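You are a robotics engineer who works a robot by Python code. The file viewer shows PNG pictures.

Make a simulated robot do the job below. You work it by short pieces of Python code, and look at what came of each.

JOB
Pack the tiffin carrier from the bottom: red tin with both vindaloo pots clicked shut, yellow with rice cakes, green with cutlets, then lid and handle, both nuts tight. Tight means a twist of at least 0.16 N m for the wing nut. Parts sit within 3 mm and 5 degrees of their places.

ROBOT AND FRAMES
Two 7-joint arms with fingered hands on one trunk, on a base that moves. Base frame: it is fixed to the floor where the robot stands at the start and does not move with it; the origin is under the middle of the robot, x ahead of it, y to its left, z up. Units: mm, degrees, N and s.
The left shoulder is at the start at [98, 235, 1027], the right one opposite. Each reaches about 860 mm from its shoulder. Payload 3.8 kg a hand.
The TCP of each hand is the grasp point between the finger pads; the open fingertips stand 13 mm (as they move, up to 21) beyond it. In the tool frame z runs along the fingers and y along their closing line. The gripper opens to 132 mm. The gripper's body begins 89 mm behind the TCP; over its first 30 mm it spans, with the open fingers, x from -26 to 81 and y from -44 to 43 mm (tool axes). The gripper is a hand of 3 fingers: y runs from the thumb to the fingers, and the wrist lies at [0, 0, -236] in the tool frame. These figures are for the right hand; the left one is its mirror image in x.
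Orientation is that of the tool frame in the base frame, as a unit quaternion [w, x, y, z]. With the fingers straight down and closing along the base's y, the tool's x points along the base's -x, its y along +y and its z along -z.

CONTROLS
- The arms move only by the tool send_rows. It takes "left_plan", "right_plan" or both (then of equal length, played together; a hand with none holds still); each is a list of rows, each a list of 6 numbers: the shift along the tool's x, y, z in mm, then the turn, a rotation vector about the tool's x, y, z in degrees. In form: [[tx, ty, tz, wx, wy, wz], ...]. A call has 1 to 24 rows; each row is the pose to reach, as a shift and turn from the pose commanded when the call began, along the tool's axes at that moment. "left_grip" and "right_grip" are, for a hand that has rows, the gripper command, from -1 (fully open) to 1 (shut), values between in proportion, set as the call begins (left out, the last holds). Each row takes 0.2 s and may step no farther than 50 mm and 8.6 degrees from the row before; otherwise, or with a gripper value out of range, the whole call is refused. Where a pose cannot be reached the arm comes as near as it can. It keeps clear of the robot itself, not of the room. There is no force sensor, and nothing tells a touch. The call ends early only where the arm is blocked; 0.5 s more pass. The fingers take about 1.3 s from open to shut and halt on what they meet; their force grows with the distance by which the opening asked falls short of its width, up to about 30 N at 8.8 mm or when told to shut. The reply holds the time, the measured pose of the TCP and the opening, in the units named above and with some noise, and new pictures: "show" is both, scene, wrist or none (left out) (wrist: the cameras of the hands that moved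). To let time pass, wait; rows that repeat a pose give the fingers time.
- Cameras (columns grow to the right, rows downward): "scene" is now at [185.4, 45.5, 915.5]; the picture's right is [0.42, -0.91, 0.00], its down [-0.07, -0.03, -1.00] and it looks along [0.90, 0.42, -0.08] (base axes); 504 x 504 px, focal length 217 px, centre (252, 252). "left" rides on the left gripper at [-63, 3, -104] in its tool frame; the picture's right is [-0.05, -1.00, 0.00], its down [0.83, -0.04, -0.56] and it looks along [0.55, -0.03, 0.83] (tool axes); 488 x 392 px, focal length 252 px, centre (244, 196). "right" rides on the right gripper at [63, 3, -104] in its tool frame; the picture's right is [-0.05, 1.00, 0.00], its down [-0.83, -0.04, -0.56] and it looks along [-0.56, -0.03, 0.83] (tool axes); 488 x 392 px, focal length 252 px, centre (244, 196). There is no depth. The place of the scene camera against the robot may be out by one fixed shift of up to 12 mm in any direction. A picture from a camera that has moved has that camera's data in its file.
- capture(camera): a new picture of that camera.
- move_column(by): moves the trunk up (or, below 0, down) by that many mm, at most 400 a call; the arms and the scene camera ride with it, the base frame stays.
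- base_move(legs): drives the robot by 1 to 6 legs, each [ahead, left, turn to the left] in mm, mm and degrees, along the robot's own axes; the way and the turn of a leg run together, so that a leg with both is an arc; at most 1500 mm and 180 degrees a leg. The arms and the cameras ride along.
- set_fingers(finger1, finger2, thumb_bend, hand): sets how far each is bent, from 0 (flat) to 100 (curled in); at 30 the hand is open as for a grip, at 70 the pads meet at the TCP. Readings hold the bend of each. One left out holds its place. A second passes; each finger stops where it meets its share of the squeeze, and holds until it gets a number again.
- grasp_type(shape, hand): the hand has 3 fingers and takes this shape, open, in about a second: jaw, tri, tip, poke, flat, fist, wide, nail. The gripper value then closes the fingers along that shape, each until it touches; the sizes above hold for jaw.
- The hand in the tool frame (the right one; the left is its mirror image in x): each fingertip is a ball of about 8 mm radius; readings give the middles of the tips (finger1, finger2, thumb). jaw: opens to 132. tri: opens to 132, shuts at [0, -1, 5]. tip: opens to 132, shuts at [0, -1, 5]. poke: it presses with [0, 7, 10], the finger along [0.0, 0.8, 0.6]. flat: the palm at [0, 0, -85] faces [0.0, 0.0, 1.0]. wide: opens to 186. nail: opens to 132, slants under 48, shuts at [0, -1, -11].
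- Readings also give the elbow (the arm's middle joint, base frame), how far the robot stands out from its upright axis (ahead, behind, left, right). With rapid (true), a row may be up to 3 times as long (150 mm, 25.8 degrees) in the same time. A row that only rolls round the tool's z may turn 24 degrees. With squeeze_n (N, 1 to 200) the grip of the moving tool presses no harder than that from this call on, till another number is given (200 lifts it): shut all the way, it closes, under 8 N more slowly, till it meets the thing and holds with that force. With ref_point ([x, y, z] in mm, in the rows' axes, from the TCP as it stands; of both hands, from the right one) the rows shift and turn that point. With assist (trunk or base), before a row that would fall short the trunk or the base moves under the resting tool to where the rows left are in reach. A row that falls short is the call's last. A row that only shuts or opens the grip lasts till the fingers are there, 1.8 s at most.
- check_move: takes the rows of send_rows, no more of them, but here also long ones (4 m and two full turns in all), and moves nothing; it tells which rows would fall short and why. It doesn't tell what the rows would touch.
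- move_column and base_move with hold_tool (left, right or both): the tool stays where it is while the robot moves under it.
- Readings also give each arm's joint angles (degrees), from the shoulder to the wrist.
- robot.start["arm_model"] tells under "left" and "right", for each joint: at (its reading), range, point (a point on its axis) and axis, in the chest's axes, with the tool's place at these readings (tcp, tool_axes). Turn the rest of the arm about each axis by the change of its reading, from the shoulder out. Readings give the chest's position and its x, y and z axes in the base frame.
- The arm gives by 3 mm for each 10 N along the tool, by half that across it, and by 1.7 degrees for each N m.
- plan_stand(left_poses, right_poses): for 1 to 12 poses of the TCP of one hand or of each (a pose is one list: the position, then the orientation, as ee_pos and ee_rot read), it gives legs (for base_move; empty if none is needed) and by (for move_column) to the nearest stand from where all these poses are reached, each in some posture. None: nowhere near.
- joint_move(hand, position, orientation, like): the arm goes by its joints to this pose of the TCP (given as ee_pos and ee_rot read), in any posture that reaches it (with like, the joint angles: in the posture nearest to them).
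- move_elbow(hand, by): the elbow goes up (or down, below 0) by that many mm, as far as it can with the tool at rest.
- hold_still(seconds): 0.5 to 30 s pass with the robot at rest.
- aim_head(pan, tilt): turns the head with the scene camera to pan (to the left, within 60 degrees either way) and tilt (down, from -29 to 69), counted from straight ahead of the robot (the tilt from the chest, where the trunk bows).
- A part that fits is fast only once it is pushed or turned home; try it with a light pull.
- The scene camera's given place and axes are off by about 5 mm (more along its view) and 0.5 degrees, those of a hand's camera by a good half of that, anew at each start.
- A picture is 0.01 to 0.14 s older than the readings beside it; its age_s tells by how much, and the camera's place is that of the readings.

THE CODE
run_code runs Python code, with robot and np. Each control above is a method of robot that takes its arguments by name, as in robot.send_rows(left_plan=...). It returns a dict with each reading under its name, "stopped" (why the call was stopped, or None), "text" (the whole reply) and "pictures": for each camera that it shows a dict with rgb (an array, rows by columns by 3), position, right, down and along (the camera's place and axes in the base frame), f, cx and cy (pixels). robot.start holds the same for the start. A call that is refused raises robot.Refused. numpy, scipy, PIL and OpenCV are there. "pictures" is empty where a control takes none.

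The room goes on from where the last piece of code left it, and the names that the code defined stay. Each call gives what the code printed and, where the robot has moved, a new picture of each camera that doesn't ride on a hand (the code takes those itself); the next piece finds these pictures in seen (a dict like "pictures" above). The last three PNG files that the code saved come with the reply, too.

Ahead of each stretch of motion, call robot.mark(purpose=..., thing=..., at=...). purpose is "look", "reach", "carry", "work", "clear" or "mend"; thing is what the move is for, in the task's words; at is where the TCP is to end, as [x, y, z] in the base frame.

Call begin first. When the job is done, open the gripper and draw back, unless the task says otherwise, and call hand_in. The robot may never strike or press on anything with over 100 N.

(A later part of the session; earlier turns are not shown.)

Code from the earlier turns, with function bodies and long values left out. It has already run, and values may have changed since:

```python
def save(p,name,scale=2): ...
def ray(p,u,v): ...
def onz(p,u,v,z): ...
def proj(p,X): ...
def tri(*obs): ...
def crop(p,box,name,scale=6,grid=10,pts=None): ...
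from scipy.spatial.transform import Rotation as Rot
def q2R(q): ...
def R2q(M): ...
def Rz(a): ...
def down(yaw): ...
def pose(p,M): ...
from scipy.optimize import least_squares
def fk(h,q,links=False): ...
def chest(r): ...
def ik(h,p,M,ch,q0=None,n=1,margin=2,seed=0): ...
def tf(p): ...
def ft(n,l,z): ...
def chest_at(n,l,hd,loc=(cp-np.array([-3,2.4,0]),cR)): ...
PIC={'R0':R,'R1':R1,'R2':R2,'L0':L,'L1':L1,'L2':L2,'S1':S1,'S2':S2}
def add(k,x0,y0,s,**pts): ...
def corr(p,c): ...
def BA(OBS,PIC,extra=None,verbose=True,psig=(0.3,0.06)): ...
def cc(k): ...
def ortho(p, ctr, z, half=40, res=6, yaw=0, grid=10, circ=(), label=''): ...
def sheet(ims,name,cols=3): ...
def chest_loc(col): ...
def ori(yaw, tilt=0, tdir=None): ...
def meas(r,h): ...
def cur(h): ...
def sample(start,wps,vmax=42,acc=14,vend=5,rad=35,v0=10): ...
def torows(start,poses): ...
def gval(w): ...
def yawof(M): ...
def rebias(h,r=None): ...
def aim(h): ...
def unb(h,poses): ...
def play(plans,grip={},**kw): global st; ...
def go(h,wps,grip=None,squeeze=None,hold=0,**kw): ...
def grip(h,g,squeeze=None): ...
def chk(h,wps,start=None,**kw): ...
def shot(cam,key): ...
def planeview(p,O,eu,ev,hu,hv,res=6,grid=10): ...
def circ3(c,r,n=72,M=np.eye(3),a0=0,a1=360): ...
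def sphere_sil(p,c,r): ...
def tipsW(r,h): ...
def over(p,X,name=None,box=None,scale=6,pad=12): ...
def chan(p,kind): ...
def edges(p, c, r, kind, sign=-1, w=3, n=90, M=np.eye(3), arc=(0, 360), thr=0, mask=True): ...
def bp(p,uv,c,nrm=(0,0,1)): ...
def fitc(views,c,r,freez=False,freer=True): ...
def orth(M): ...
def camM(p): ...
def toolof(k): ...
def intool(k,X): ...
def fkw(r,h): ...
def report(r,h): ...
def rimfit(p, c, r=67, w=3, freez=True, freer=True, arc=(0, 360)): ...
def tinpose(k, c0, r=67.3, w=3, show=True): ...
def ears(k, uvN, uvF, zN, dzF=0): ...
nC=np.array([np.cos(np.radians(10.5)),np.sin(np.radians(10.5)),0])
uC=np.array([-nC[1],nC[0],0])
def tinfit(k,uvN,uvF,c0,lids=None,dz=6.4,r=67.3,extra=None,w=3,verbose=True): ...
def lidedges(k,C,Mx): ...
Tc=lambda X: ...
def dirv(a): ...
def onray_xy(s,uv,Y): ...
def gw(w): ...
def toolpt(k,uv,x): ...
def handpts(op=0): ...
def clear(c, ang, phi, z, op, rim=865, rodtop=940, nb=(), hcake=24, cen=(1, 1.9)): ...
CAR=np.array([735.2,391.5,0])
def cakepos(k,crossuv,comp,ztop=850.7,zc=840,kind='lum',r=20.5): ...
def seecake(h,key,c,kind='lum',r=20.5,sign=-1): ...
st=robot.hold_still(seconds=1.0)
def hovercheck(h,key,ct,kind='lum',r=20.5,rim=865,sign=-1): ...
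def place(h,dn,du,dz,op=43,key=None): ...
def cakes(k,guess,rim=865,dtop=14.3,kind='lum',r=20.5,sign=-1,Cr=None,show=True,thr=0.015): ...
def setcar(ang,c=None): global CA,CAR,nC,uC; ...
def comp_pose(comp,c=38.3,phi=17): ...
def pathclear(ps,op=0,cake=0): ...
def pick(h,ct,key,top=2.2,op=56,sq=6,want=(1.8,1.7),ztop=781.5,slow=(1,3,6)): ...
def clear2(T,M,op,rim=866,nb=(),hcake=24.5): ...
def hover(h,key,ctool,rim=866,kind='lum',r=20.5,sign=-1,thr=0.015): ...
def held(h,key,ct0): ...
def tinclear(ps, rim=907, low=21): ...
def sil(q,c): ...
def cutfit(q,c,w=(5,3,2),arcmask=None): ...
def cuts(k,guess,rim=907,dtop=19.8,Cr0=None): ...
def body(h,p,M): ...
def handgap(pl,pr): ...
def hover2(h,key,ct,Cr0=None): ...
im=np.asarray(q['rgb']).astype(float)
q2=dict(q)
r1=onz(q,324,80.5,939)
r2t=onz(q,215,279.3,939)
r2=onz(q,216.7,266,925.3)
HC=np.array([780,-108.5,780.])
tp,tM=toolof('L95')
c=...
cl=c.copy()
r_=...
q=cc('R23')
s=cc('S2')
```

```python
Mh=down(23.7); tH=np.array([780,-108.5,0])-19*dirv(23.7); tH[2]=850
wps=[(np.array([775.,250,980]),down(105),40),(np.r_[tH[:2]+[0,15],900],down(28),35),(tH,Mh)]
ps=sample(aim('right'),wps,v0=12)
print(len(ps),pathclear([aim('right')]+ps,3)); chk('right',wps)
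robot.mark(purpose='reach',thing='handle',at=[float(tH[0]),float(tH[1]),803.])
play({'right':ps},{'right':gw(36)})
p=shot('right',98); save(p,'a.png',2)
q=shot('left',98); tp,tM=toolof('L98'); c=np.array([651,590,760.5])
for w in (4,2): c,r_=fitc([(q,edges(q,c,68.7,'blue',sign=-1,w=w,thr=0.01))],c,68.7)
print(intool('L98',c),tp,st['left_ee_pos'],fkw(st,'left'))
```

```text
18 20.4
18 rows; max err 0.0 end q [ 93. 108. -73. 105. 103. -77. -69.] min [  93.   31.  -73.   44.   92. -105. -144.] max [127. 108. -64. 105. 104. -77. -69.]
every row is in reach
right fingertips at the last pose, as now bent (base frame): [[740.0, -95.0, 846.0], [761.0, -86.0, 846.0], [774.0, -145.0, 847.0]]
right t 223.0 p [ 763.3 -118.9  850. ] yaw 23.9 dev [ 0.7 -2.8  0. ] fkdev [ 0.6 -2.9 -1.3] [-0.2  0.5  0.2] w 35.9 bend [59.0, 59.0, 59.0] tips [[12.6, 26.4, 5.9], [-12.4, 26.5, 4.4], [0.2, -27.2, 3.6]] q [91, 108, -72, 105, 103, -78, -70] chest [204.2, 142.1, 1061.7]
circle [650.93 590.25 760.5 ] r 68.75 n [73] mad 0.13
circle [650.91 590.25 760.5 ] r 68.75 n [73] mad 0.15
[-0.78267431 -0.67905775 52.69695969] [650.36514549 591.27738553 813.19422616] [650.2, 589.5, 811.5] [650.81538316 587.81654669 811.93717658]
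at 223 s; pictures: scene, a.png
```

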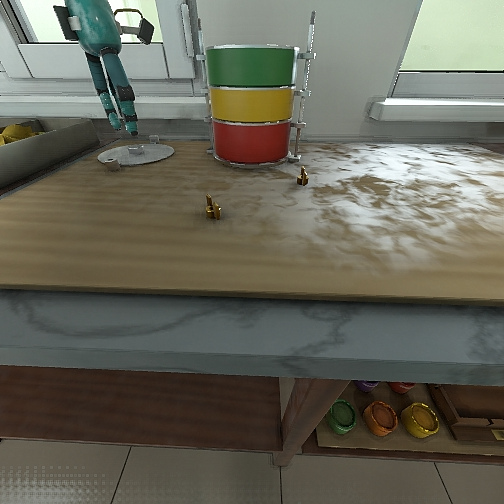

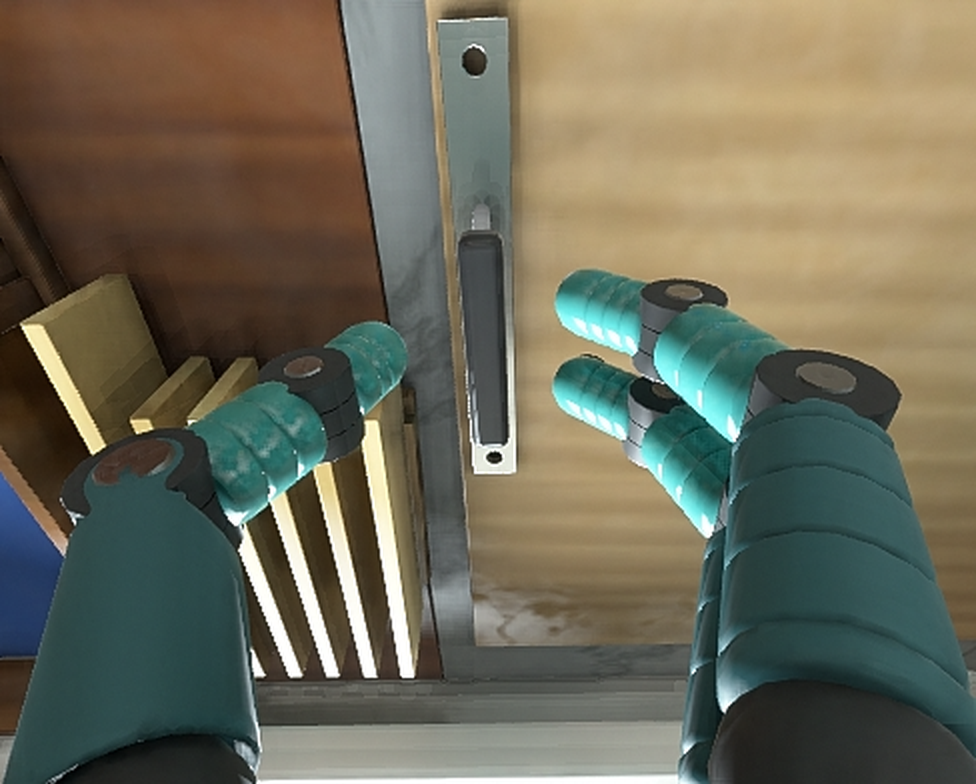

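```python
a,A=aim('left'); t=a+A@np.array([-0.3,-2.0,0]); t[2]=a[2]-33.8
robot.mark(purpose='reach',thing='lid',at=[float(t[0]),float(t[1]),float(t[2])])
go('left',[(np.r_[t[:2],a[2]-15],A),(t,A)],vmax=10,v0=5,acc=4,vend=2.5,rad=6)
def lidfit(k,ct,w=(4,2)):
    q=cc(k); tp,tM=toolof(k); c=tp+tM@np.array(ct)
    for ww in w:
        e=np.vstack([x for x in (edges(q,c,68.4,'blue',sign=-1,w=ww,thr=0.01),) if len(x)])
        c,_=fitc([(q,e)],c,68.4,freer=False,freez=True)
    print(k,'disc tool',intool(k,c).round(2)); return c
q=shot('left',99); c=lidfit('L99',[-0.5,1.3,18]); save(q,'a.png',2)
s=shot('scene',99); crop(s,(92,110,182,180),'b.png',11)
```

```text
left t 224.5 p [649.8 587.1 778.6] yaw -26.7 dev [0.4 0.  0.4] fkdev [ 0.9 -1.4 -0.3] [-0.1 -0.1 -0. ] w 42.9 bend [57.0, 57.0, 57.0] tips [[-11.8, 30.0, 5.9], [11.8, 29.6, 5.0], [0.2, -30.0, 3.9]] q [102, 52, -70, 68, -94, 86, -104] chest [204.2, 142.1, 1061.7]
circle [650.17 588.61 761.71] r 68.40 n [65] mad 0.13
circle [650.19 588.58 761.72] r 68.40 n [69] mad 0.12
L99 disc tool [-0.11  2.   18.51]
at 224 s; pictures: scene, a.png, b.png
```

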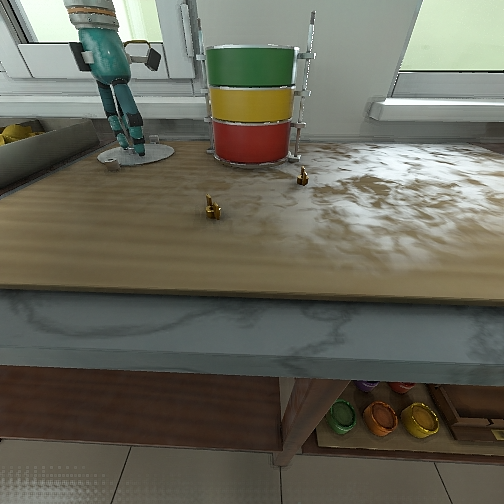

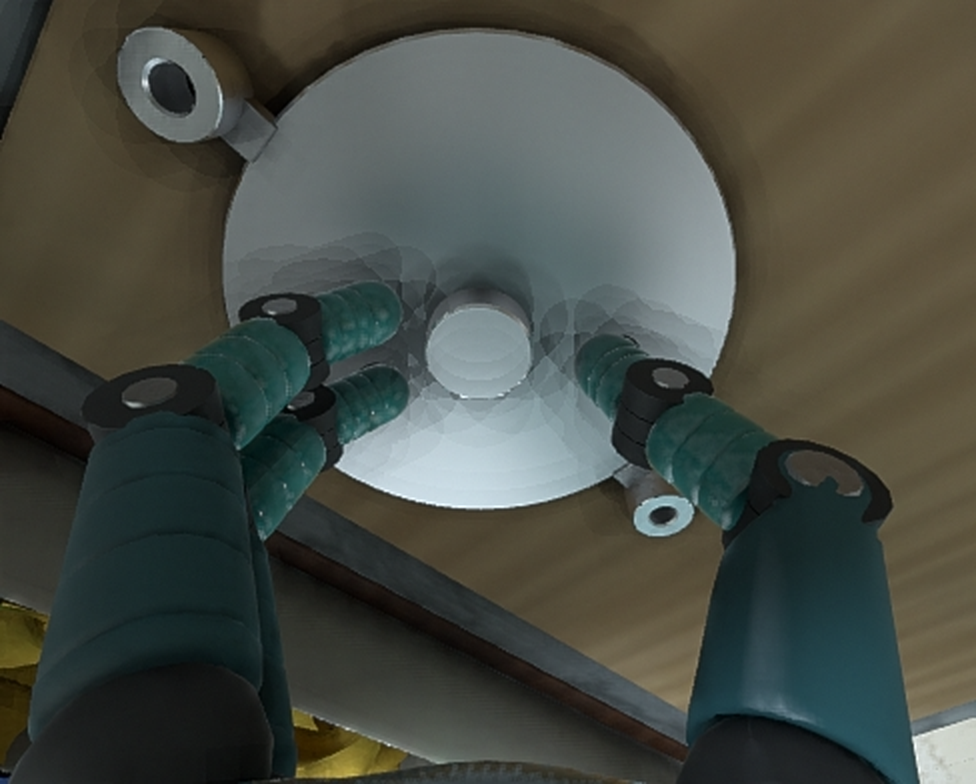

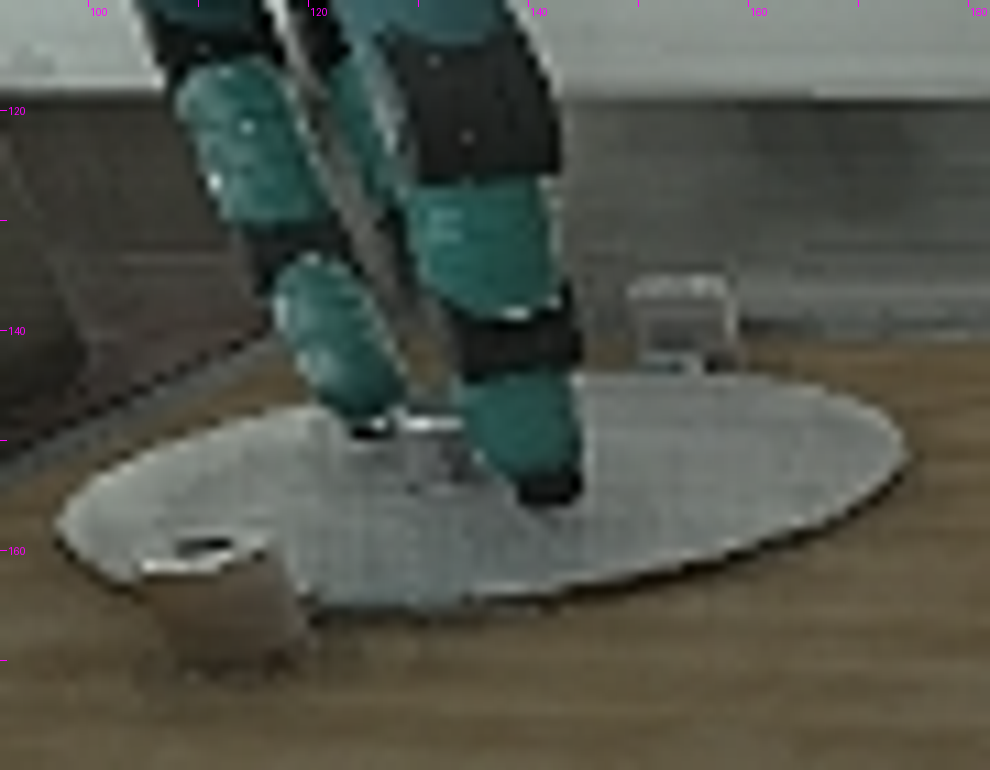

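```python
a,A=aim('left'); play({'left':[(a-[0,0,1.9],A)]})
grip('left',1,squeeze=12)
q=shot('left',100); c=lidfit('L100',[0,2,16.8]); save(q,'a.png',2)
crop(q,(50,5,145,90),'b.png',9); crop(q,(305,235,360,280),'c.png',14)
```

```text
left t 224.9 p [650.8 586.4 776.5] yaw -26.7 dev [ 1.4 -0.7  0.2] fkdev [ 1.4 -1.8  0.5] [-0.  -0.1 -0. ] w 42.9 bend [57.0, 57.0, 57.0] tips [[-11.8, 30.0, 5.9], [11.8, 29.6, 5.0], [0.2, -30.0, 3.9]] q [102, 52, -70, 68, -94, 86, -104] chest [204.1, 142.0, 1061.7]
left t 226.4 p [650.7 586.5 776.3] yaw -26.7 dev [ 1.3 -0.6 -0. ] fkdev [ 1.5 -1.7  0.4] [-0.  -0.1 -0. ] w 20.0 bend [63.0, 64.0, 65.0] tips [[-11.7, 20.2, 4.5], [11.8, 18.4, 4.8], [0.1, -18.5, 4.6]] q [102, 52, -70, 68, -94, 86, -104] chest [204.2, 142.1, 1061.6]
circle [649.82 589.79 760.8 ] r 68.40 n [69] mad 0.10
circle [649.84 589.81 760.78] r 68.40 n [71] mad 0.10
L100 disc tool [-0.37  1.74 16.73]
at 226 s; pictures: scene, a.png, b.png, c.png
```

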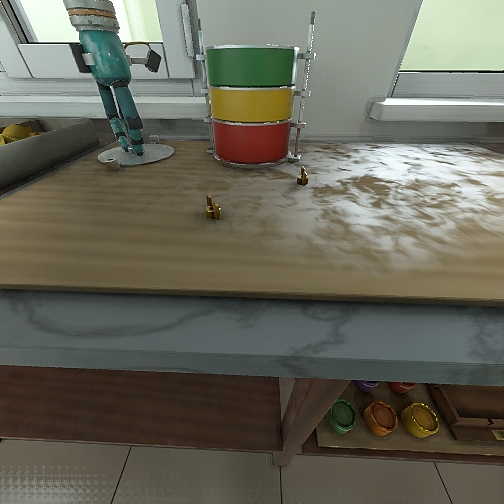

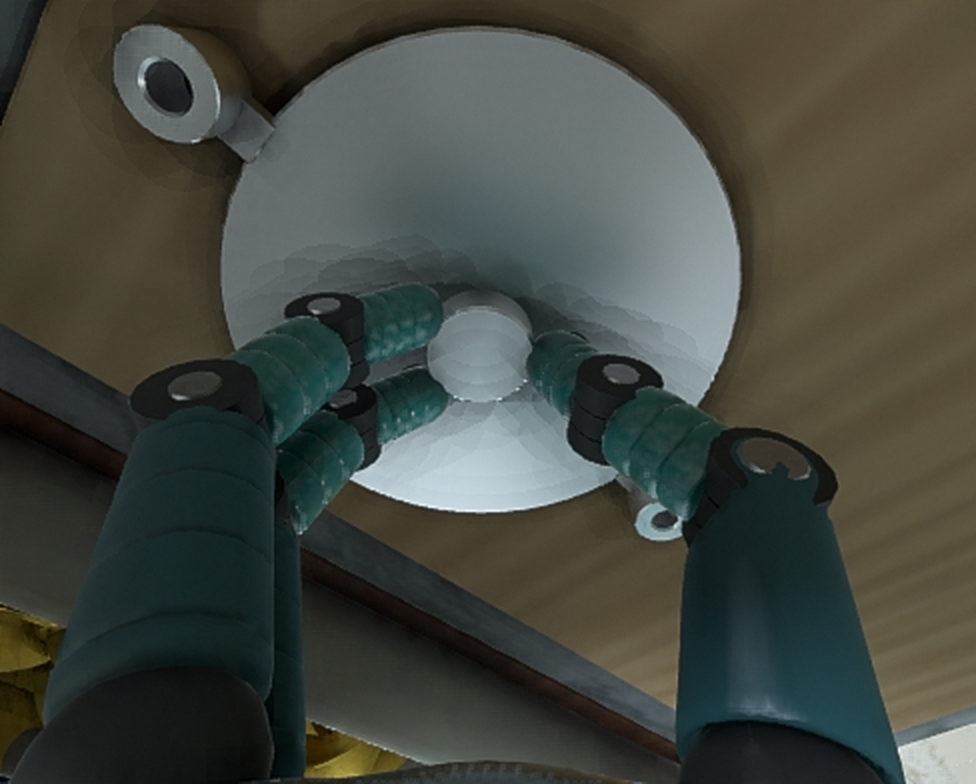

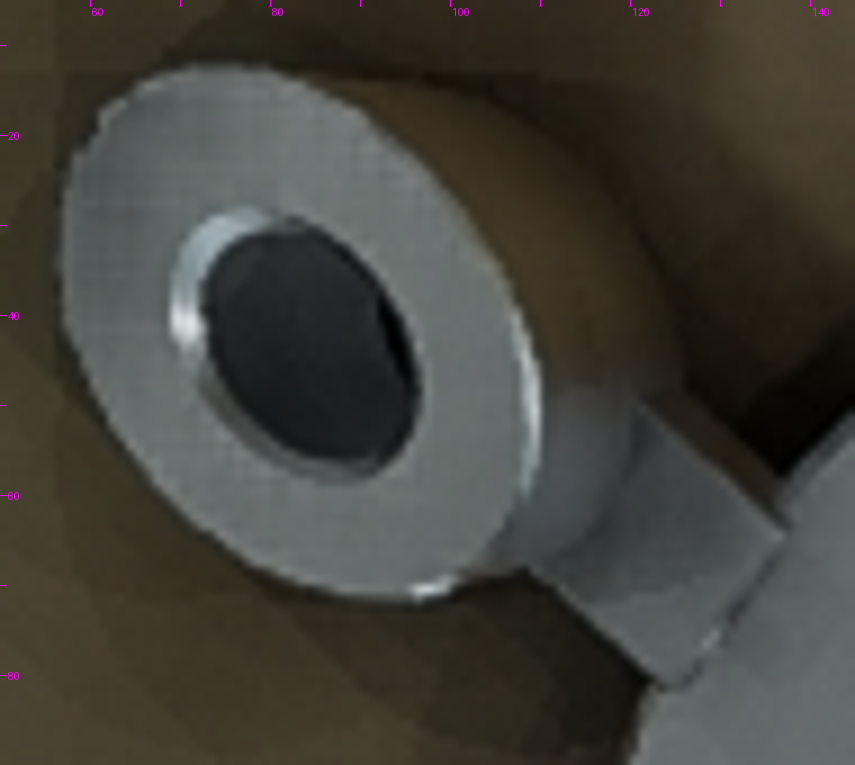

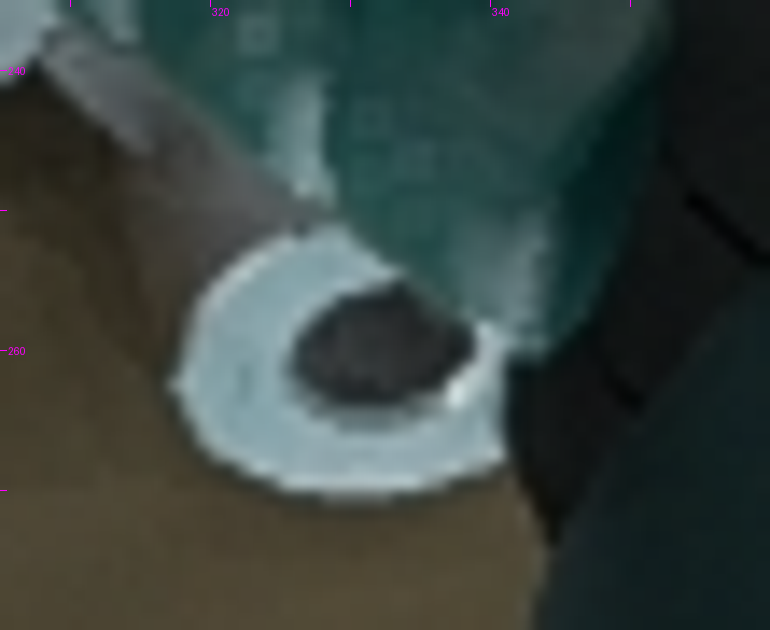

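```python
N,F=ears('L100',(83,43.2),(332.8,260.2),4)
a,A=aim('left')
robot.mark(purpose='carry',thing='lid',at=[float(CAR[0]),float(CAR[1]),927.])
play({'left':[(a+[0,0,z],A) for z in (3,8,15,24)]})
q=shot('left',101); c=lidfit('L101',[0,2,16.8]); save(q,'a.png',2)
crop(q,(50,5,145,90),'b.png',9); crop(q,(305,235,360,280),'c.png',14)
```

```text
L100 N [-56.27  62.33   4.76] F [ 54.06 -59.01   4.03] dir 20.88 rel yaw 47.72 [727.  618.6 773.1] [573.8 560.2 773.1]
left t 227.7 p [649.  586.9 800.5] yaw -26.7 dev [-0.4 -0.2  0.2] fkdev [-0.2 -1.4  0.4] [-0.1 -0.1 -0. ] w 19.2 bend [63.0, 64.0, 65.0] tips [[-12.2, 19.1, 5.3], [11.8, 18.4, 4.8], [-0.3, -16.9, 3.7]] q [103, 54, -69, 69, -93, 88, -104] chest [204.3, 142.2, 1061.6]
circle [650.28 588.88 786.16] r 68.40 n [66] mad 0.14
circle [650.29 588.88 786.16] r 68.40 n [68] mad 0.11
L101 disc tool [-0.4   2.07 16.31]
at 228 s; pictures: scene, a.png, b.png, c.png
```

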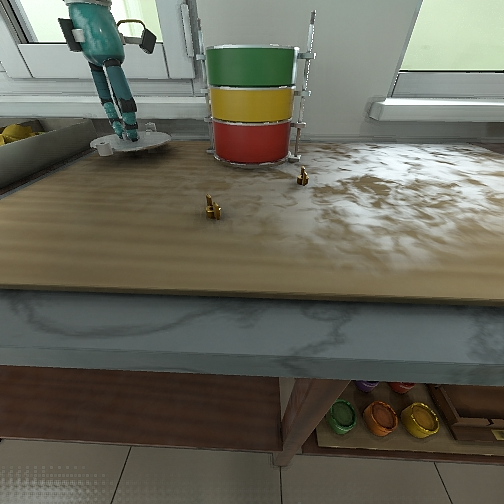

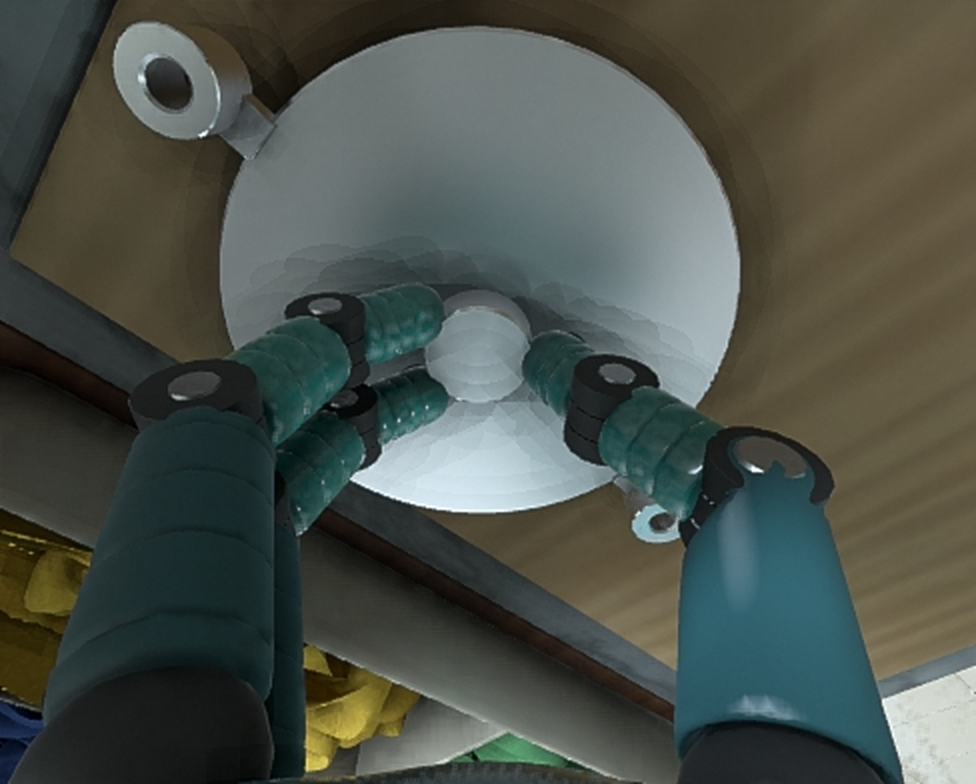

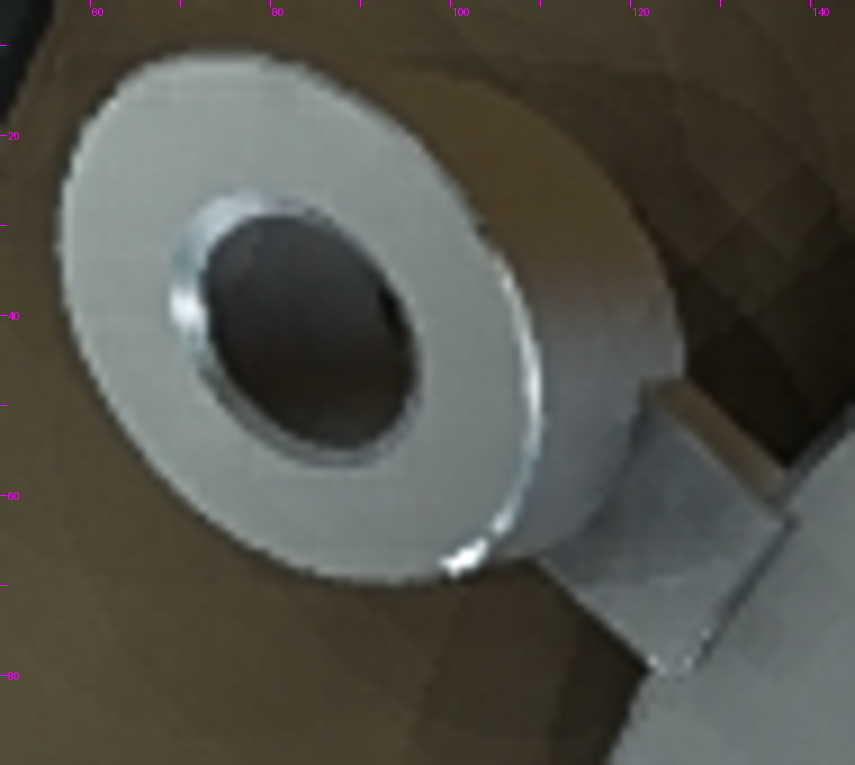

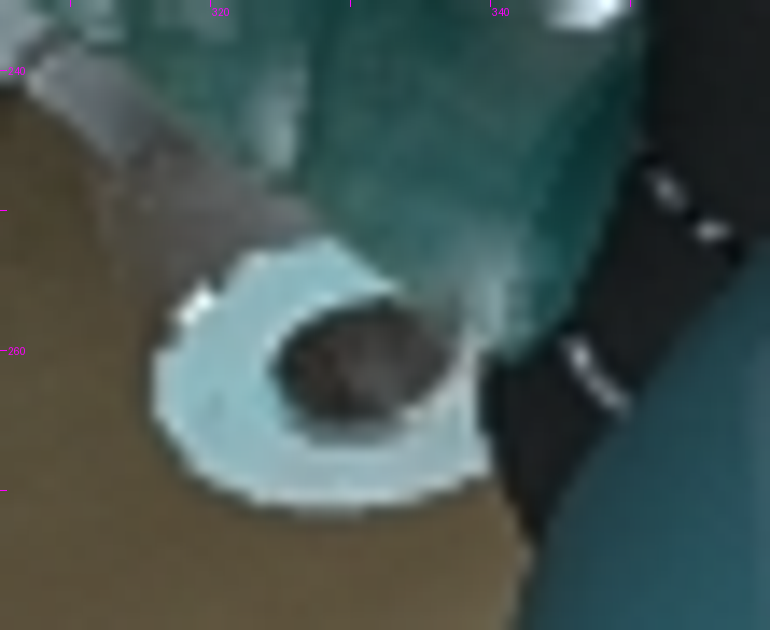

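```python
N,F=ears('L101',(82.8,41.5),(331.3,261.3),4)
ctL=intool('L101',(N+F)/2); rel=np.degrees(np.arctan2(*(N-F)[[1,0]]))-yawof(toolof('L101')[1])
yawT=CA+90-rel; Mt=down(yawT); t=CAR-Mt@ctL; t[2]=964.5; print(ctL,rel,yawT,t)
a,A=aim('left')
wps=[(np.array([655.,560,975]),down(5),50),(np.r_[t[:2],978],Mt,12),(t,Mt)]
ps=sample((a,A),wps,v0=10,acc=9,vmax=32,vend=3)
rods=[CAR[:2]+sg*82*uC[:2] for sg in (1,-1)]
for i,(p_,M_) in enumerate(ps):
    es=[p_+M_@intool('L101',e) for e in (N,F)]
    dd=min(np.hypot(max(min([np.linalg.norm(p_[:2]-r_)-68.4]+[np.linalg.norm(e[:2]-r_)-9.5 for e in es])-3,0),max(p_[2]-19.5-940,0)) for r_ in rods)
    print(p_.round(0),round(yawof(M_)),round(dd,1))
chk('left',wps)
```

```text
L101 N [-56.85  61.93   4.19] F [ 54.82 -58.17   3.77] dir 20.13 rel yaw 47.08 [727.7 616.7 798.5] [573.7 560.2 798.5]
[-1.01610414  1.88137258  3.9793966 ] 47.08397854577205 49.71602145422795 [738.27821444 383.50841452 964.5       ]
[650. 586. 810.] -25 70.7
[650. 583. 828.] -22 68.0
[651. 579. 854.] -17 64.2
[652. 574. 884.] -11 59.8
[653. 569. 915.] -6 55.4
[655. 563. 943.] 0 49.7
[659. 552. 963.] 5 38.4
[667. 536. 974.] 11 25.0
[677. 514. 976.] 17 16.3
[688. 491. 976.] 23 16.7
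[699. 468. 977.] 28 17.1
[709. 445. 977.] 34 17.5
[720. 423. 977.] 40 17.8
[728. 405. 978.] 44 18.1
[735. 391. 978.] 48 18.4
[738. 384. 975.] 50 15.3
[738. 384. 967.] 50 7.9
[738. 384. 964.] 50 5.0
14 rows; max err 0.0 end q [128.  23. -69.  39. -89. 103. -20.] min [ 104.   23.  -69.   38.  -92.   89. -102.] max [130.  54. -66.  69. -87. 105. -20.]
every row is in reach
left fingertips at the last pose, as now bent (base frame): [[732.0, 404.0, 959.0], [717.0, 385.0, 959.0], [752.0, 372.0, 960.0]]
at 228 s; pictures: scene
```

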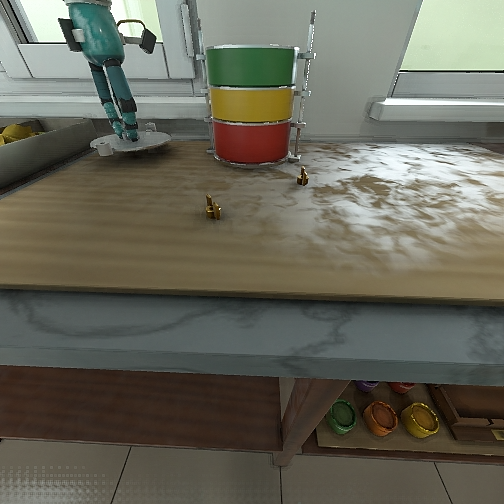

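```python
play({'left':ps})
p=shot('left',102); s=shot('scene',102); save(p,'a.png',2)
crop(s,(185,0,335,45),'b.png',8); crop(p,(50,5,190,95),'c.png',8)
```

```text
left t 231.7 p [738.1 383.2 962.8] yaw 49.9 dev [-0.2 -0.3 -1.7] fkdev [ 1.2 -1.8 -1. ] [ 0.2 -0.2  0.2] w 19.6 bend [63.0, 64.0, 65.0] tips [[-12.2, 19.1, 5.3], [11.9, 17.8, 4.0], [-0.3, -16.9, 3.7]] q [128, 23, -68, 39, -89, 103, -20] chest [204.3, 142.0, 1061.7]
at 232 s; pictures: scene, a.png, b.png, c.png
```

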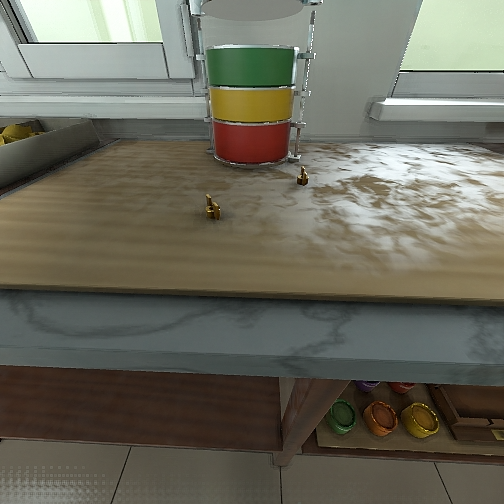

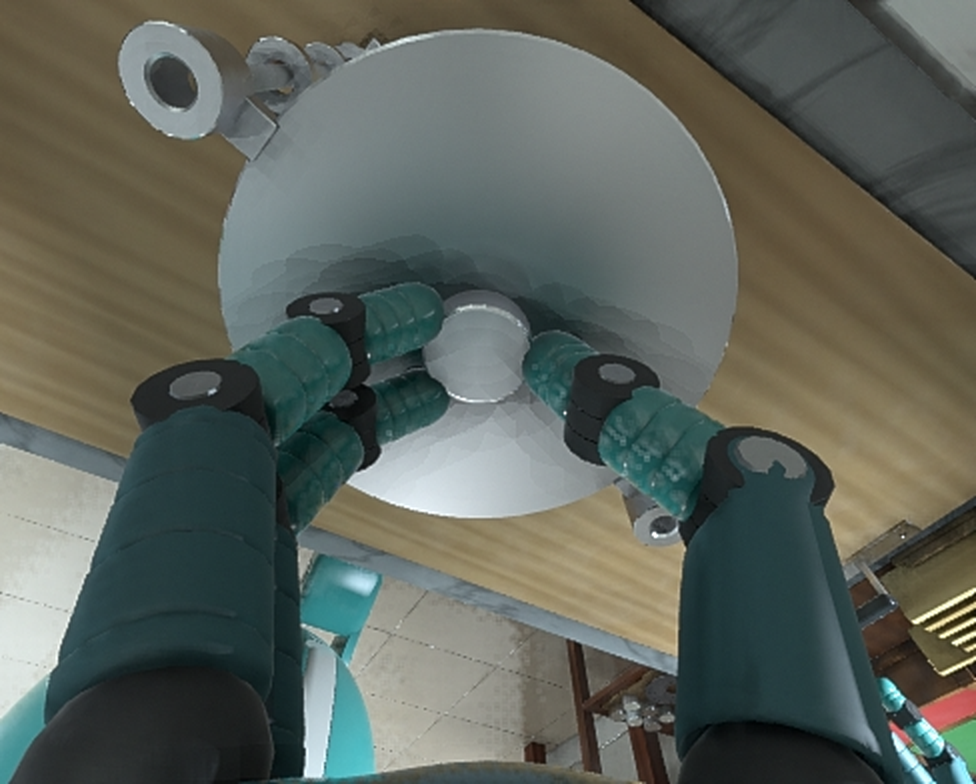

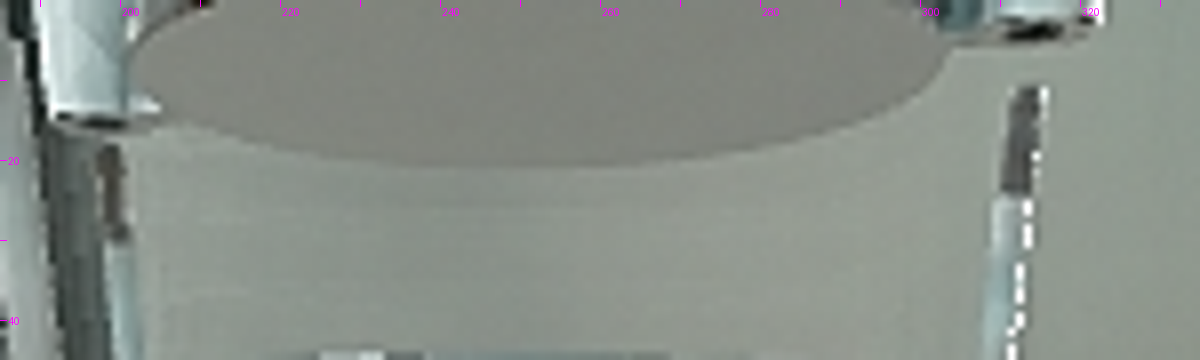

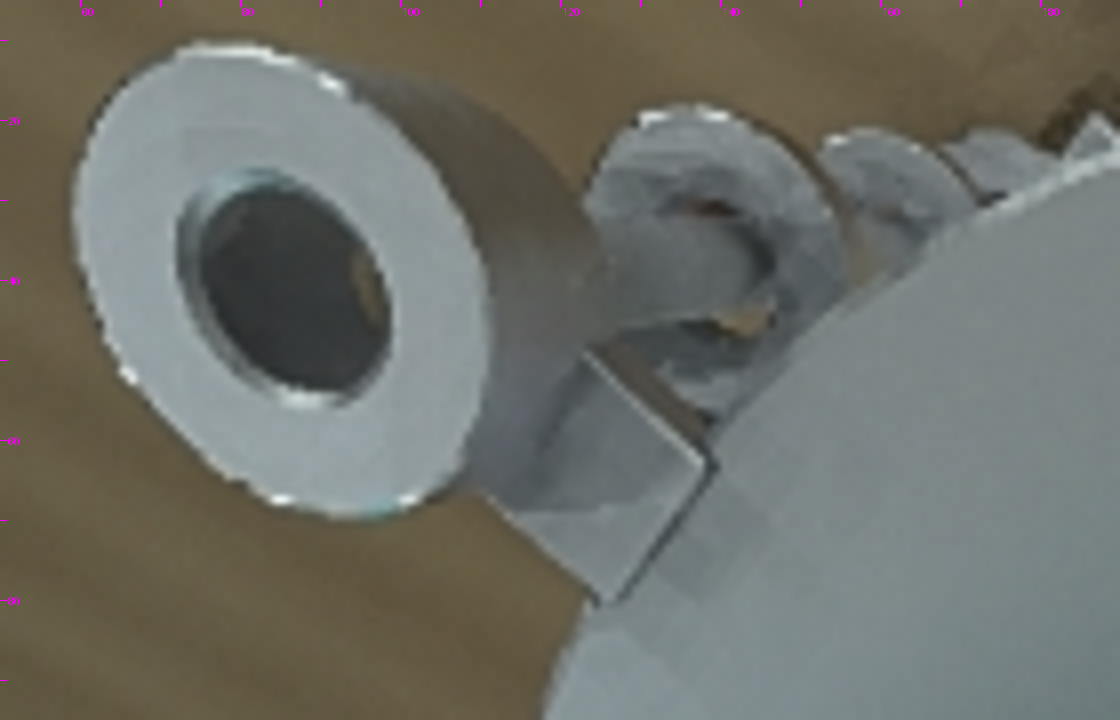

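```python
crop(p,(305,235,360,280),'c.png',14); crop(s,(188,5,212,35),'a.png',24); crop(s,(302,0,326,30),'b.png',24)
q=cc('L102'); tp,tM=toolof('L102'); c=tp+tM@np.array([-0.4,2,16.3])
e=np.vstack([x for x in (edges(q,c,68.4,'rb',sign=1,w=2.5,thr=0.01),) if len(x)]); print(len(e))
def lidpose(k,e,uvN,uvF,c,dz=12.3):
    q=cc(k); a,b=onz(q,*uvN,c[2]+dz),onz(q,*uvF,c[2]+dz); y0=np.arctan2(*(a-b)[[1,0]])
    def un(x): return x[:3],Rot.from_rotvec([x[3],x[4],0]).as_matrix()@Rot.from_rotvec([0,0,x[5]]).as_matrix()
    def f(x):
        C,Mx=un(x); return np.concatenate([(np.linalg.norm(bp(q,e,C,Mx[:,2])-C,axis=1)-68.4)/1.0,(proj(q,C+Mx@[82,0,dz])-uvN)/0.4,(proj(q,C+Mx@[-82,0,dz])-uvF)/0.4])
    s_=least_squares(f,np.r_[c,0,0,y0],loss='soft_l1',x_scale=[1,1,1,.01,.01,.01]); C,Mx=un(s_.x)
    Nb,Fb=C+Mx@[82,0,-3],C+Mx@[-82,0,-3]
    print(k,'disc',intool(k,C).round(2),'normal',Mx[:,2].round(4),'dir %.2f'%np.degrees(s_.x[5]),'Nb',Nb.round(1),'Fb',Fb.round(1),s_.fun[-4:].round(1)); return C,Mx,Nb,Fb
q1=cc('L100'); t1,M1=toolof('L100'); c1=t1+M1@np.array([-0.4,1.7,16.7]); e1=edges(q1,c1,68.4,'rb',sign=1,w=2.5,thr=0.01)
_=lidpose('L100',e1,(83,43.2),(332.8,260.2),c1)
C,Mx,Nb,Fb=lidpose('L102',e,(85.5,41.3),(331.3,263.2),c)
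for z in (900.5,902,903.5): B=onz(q,137.5,38.5,z); print(z,B.round(1),'dn %.1f du %.1f'%((B-Nb)@nC,(B-Nb)@uC))
```

```text
71
L100 disc [-0.84  1.78 17.03] normal [ 0.0099 -0.0055  0.9999] dir 20.97 Nb [726.8 619.  756.9] Fb [573.7 560.3 758.1] [2.2 0.9 0.1 0.7]
L102 disc [-0.55  2.56 17.39] normal [0.0204 0.037  0.9991] dir 97.11 Nb [726.4 466.1 942. ] Fb [746.7 303.5 947.6] [ 1.2  0.4  0.  -0.2]
900.5 [725.8 466.4 900.5] dn -0.5 du 0.4
902 [726.3 466.1 902. ] dn -0.1 du 0.0
903.5 [726.8 465.8 903.5] dn 0.3 du -0.3
at 232 s; pictures: c.png, a.png, b.png
```

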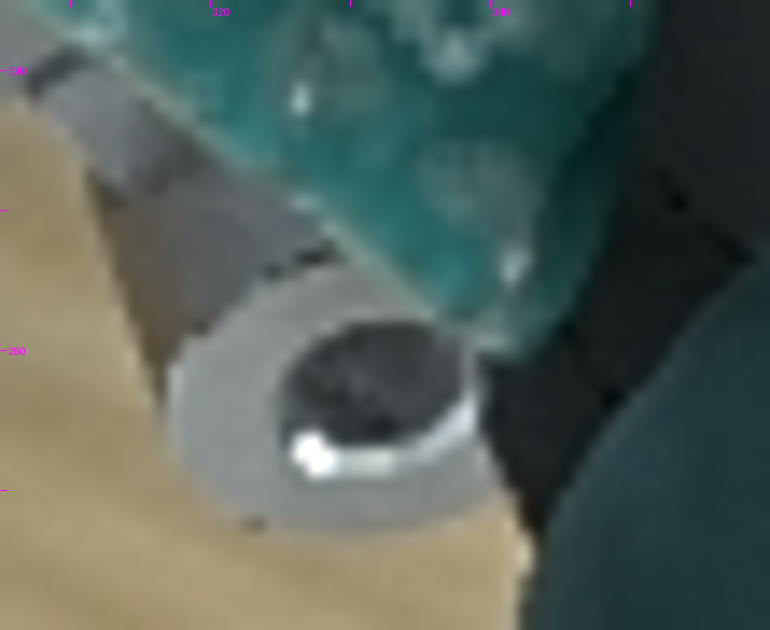

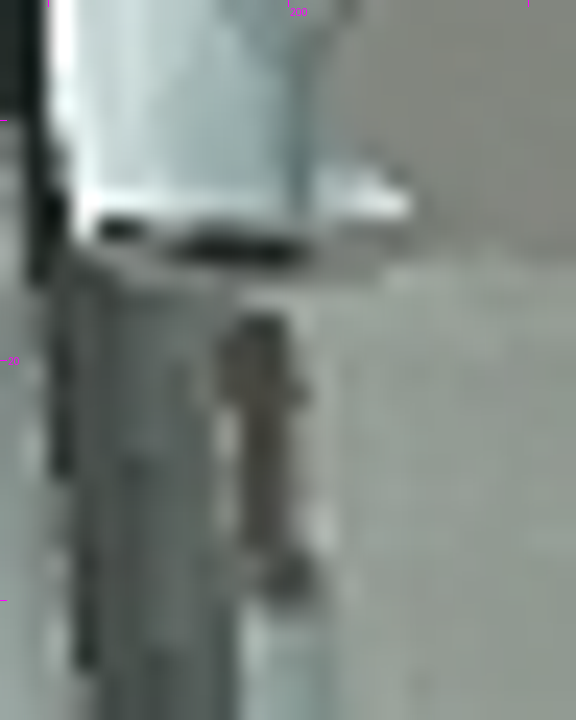

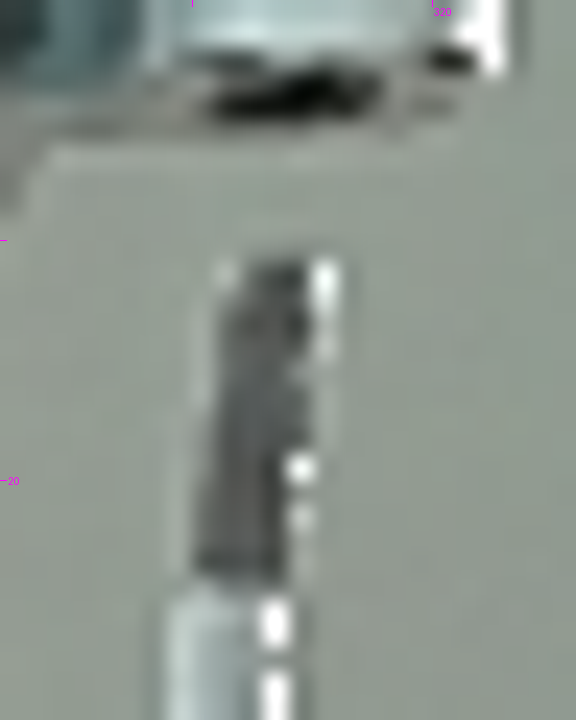

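```python
a,A=aim('left'); cen=a+A@np.array([-0.5,2.5,19.])
Rl=Rot.from_rotvec(np.radians(1.3)*nC).as_matrix()   # raises the left side
print('left side rises by',(Rl@(82*uC))[2])
rows=[]
for i,z in enumerate((1.5,3.5,6,9,12,16)):
    f=min(1,(i+1)/3); R_=Rot.from_rotvec(f*np.radians(1.3)*nC).as_matrix()
    rows.append((cen+R_@(a-cen)-0.3*nC*f-[0,0,z],R_@A))
play({'left':rows})
p=shot('left',103); s=shot('scene',103); save(p,'a.png',2); crop(s,(185,0,335,65),'b.png',8)
```

```text
left side rises by 1.8603613529680716
left t 233.1 p [738.4 383.3 947.7] yaw 49.8 dev [ 0.4  0.3 -0.7] fkdev [ 0.6 -0.8 -1.5] [0.  0.3 0.1] w 19.6 bend [63.0, 64.0, 65.0] tips [[-12.3, 18.5, 6.4], [11.9, 17.8, 4.0], [-0.3, -16.9, 3.7]] q [127, 22, -69, 40, -90, 102, -20] chest [204.3, 142.1, 1061.6]
at 233 s; pictures: scene, a.png, b.png
```

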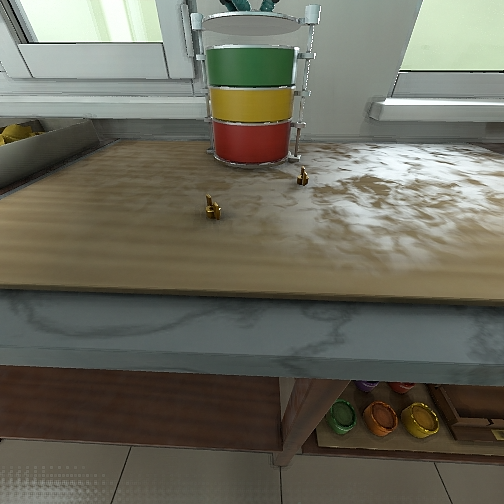

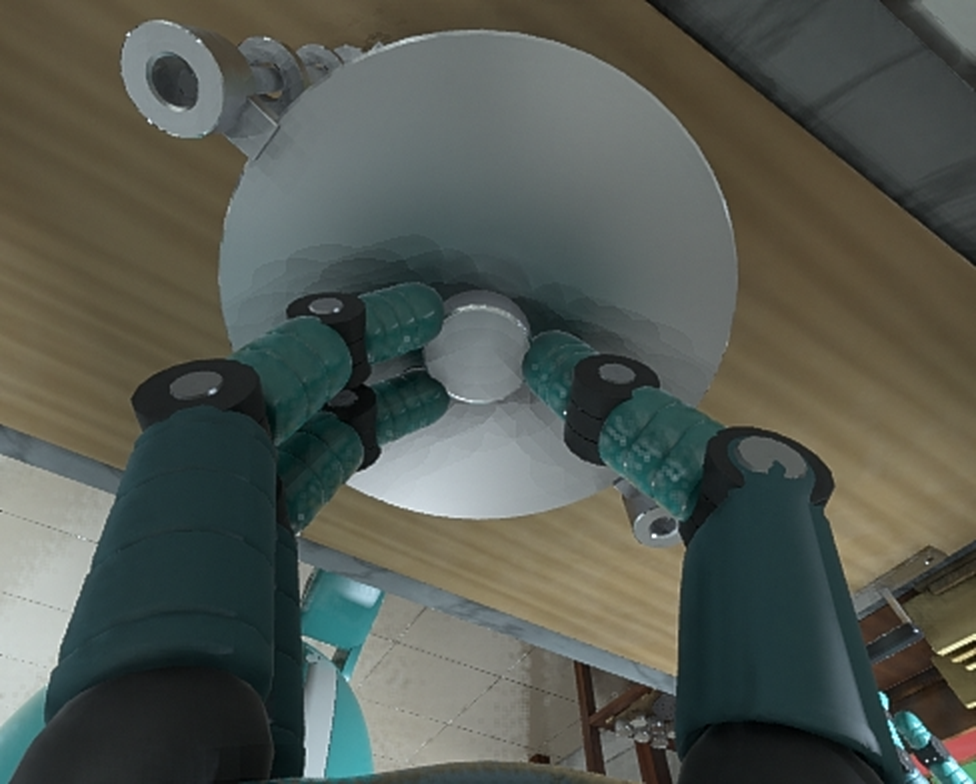

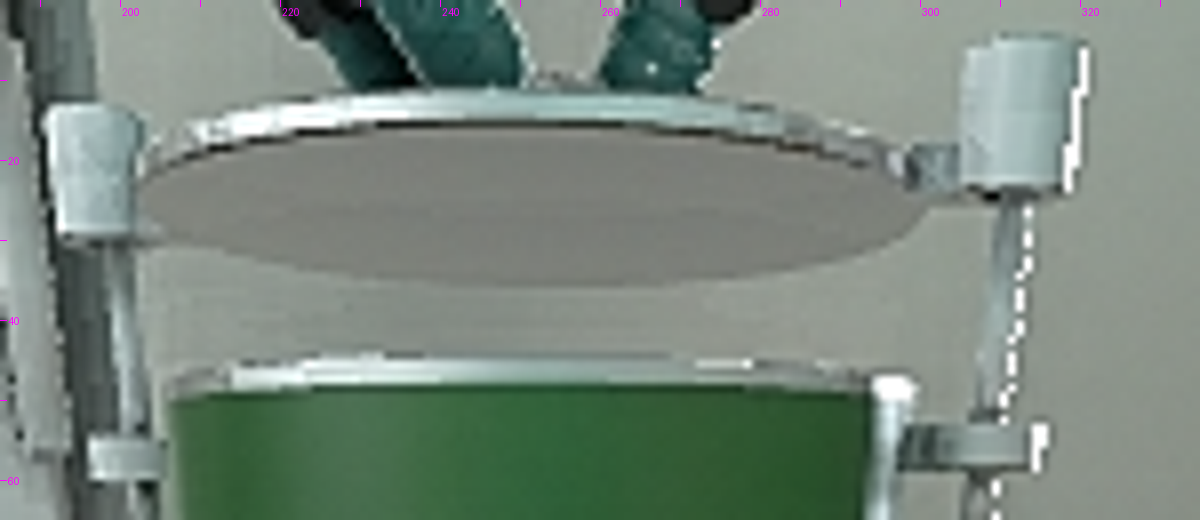

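```python
a,A=aim('left'); t=a-[0,0,21.0]-0.6*uC
go('left',[(t,A)],vmax=7,v0=4,acc=3,vend=2)
p=shot('left',104); s=shot('scene',104); save(p,'a.png',2); crop(s,(185,0,335,100),'b.png',8)
```

```text
left t 234.4 p [740.1 381.6 927.5] yaw 49.8 dev [ 2.  -0.8  0.1] fkdev [ 1.3 -0.9 -0.7] [0.  0.3 0.1] w 19.6 bend [63.0, 64.0, 65.0] tips [[-12.3, 18.5, 6.4], [11.9, 17.8, 4.0], [-0.3, -16.9, 3.7]] q [125, 23, -70, 42, -90, 100, -19] chest [204.2, 142.1, 1061.7]
at 234 s; pictures: scene, a.png, b.png
```

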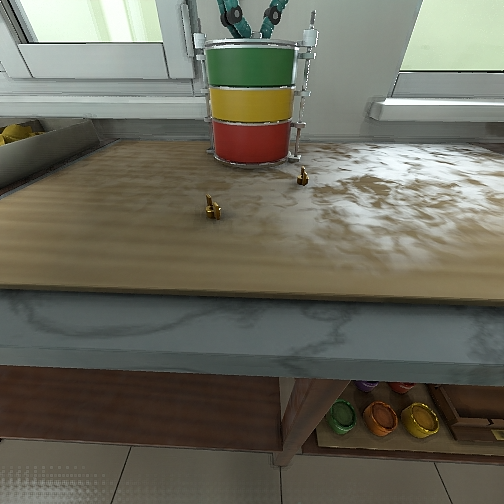

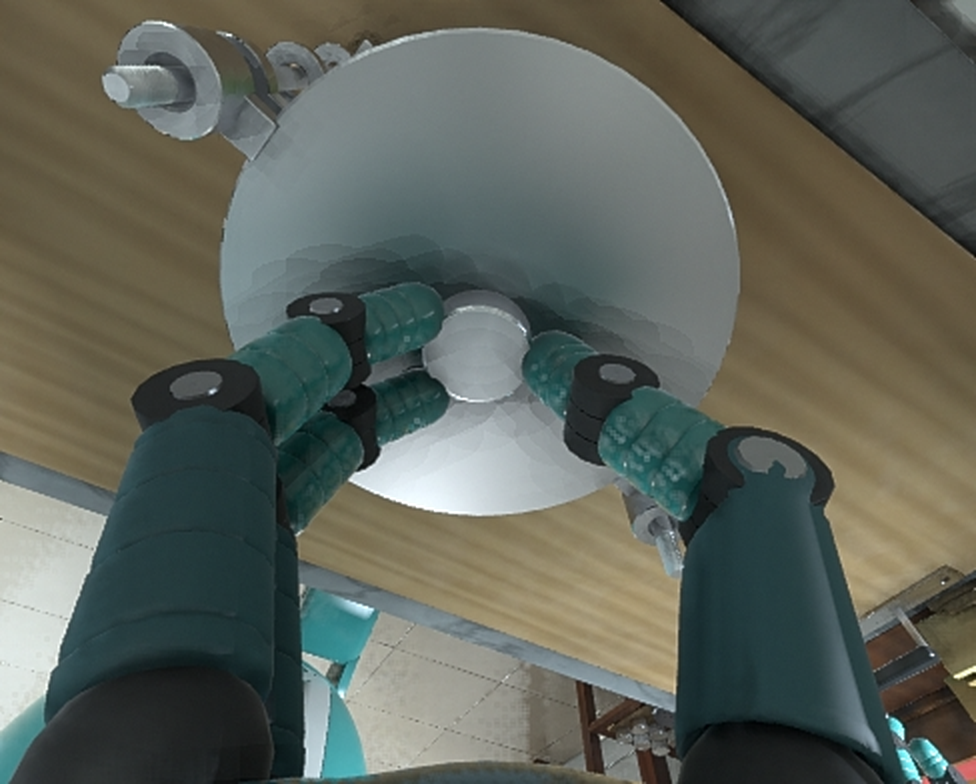

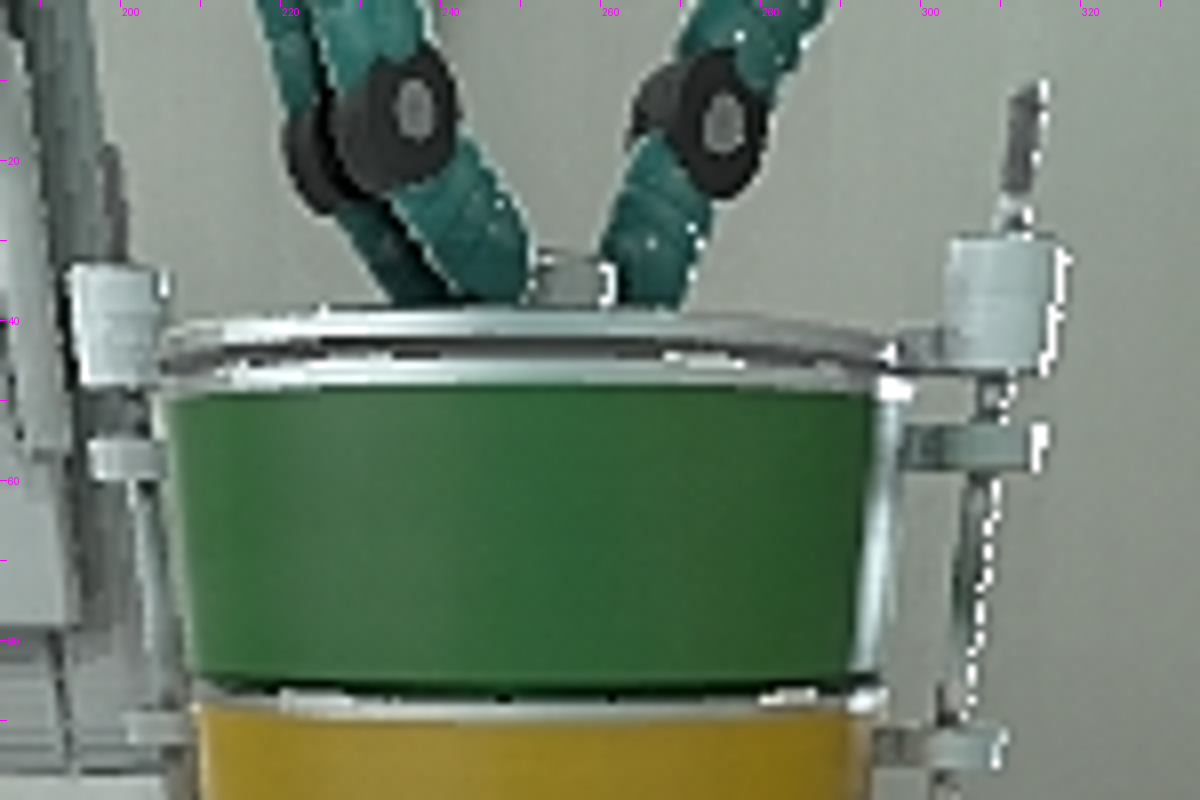

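```python
q=cc('R98'); crop(q,(205,0,275,130),'a.png',8); crop(q,(215,105,275,245),'b.png',8)
crop(cc('R21'),(230,230,400,340),'c.png',6)
```

```text
at 234 s; pictures: a.png, b.png, c.png
```

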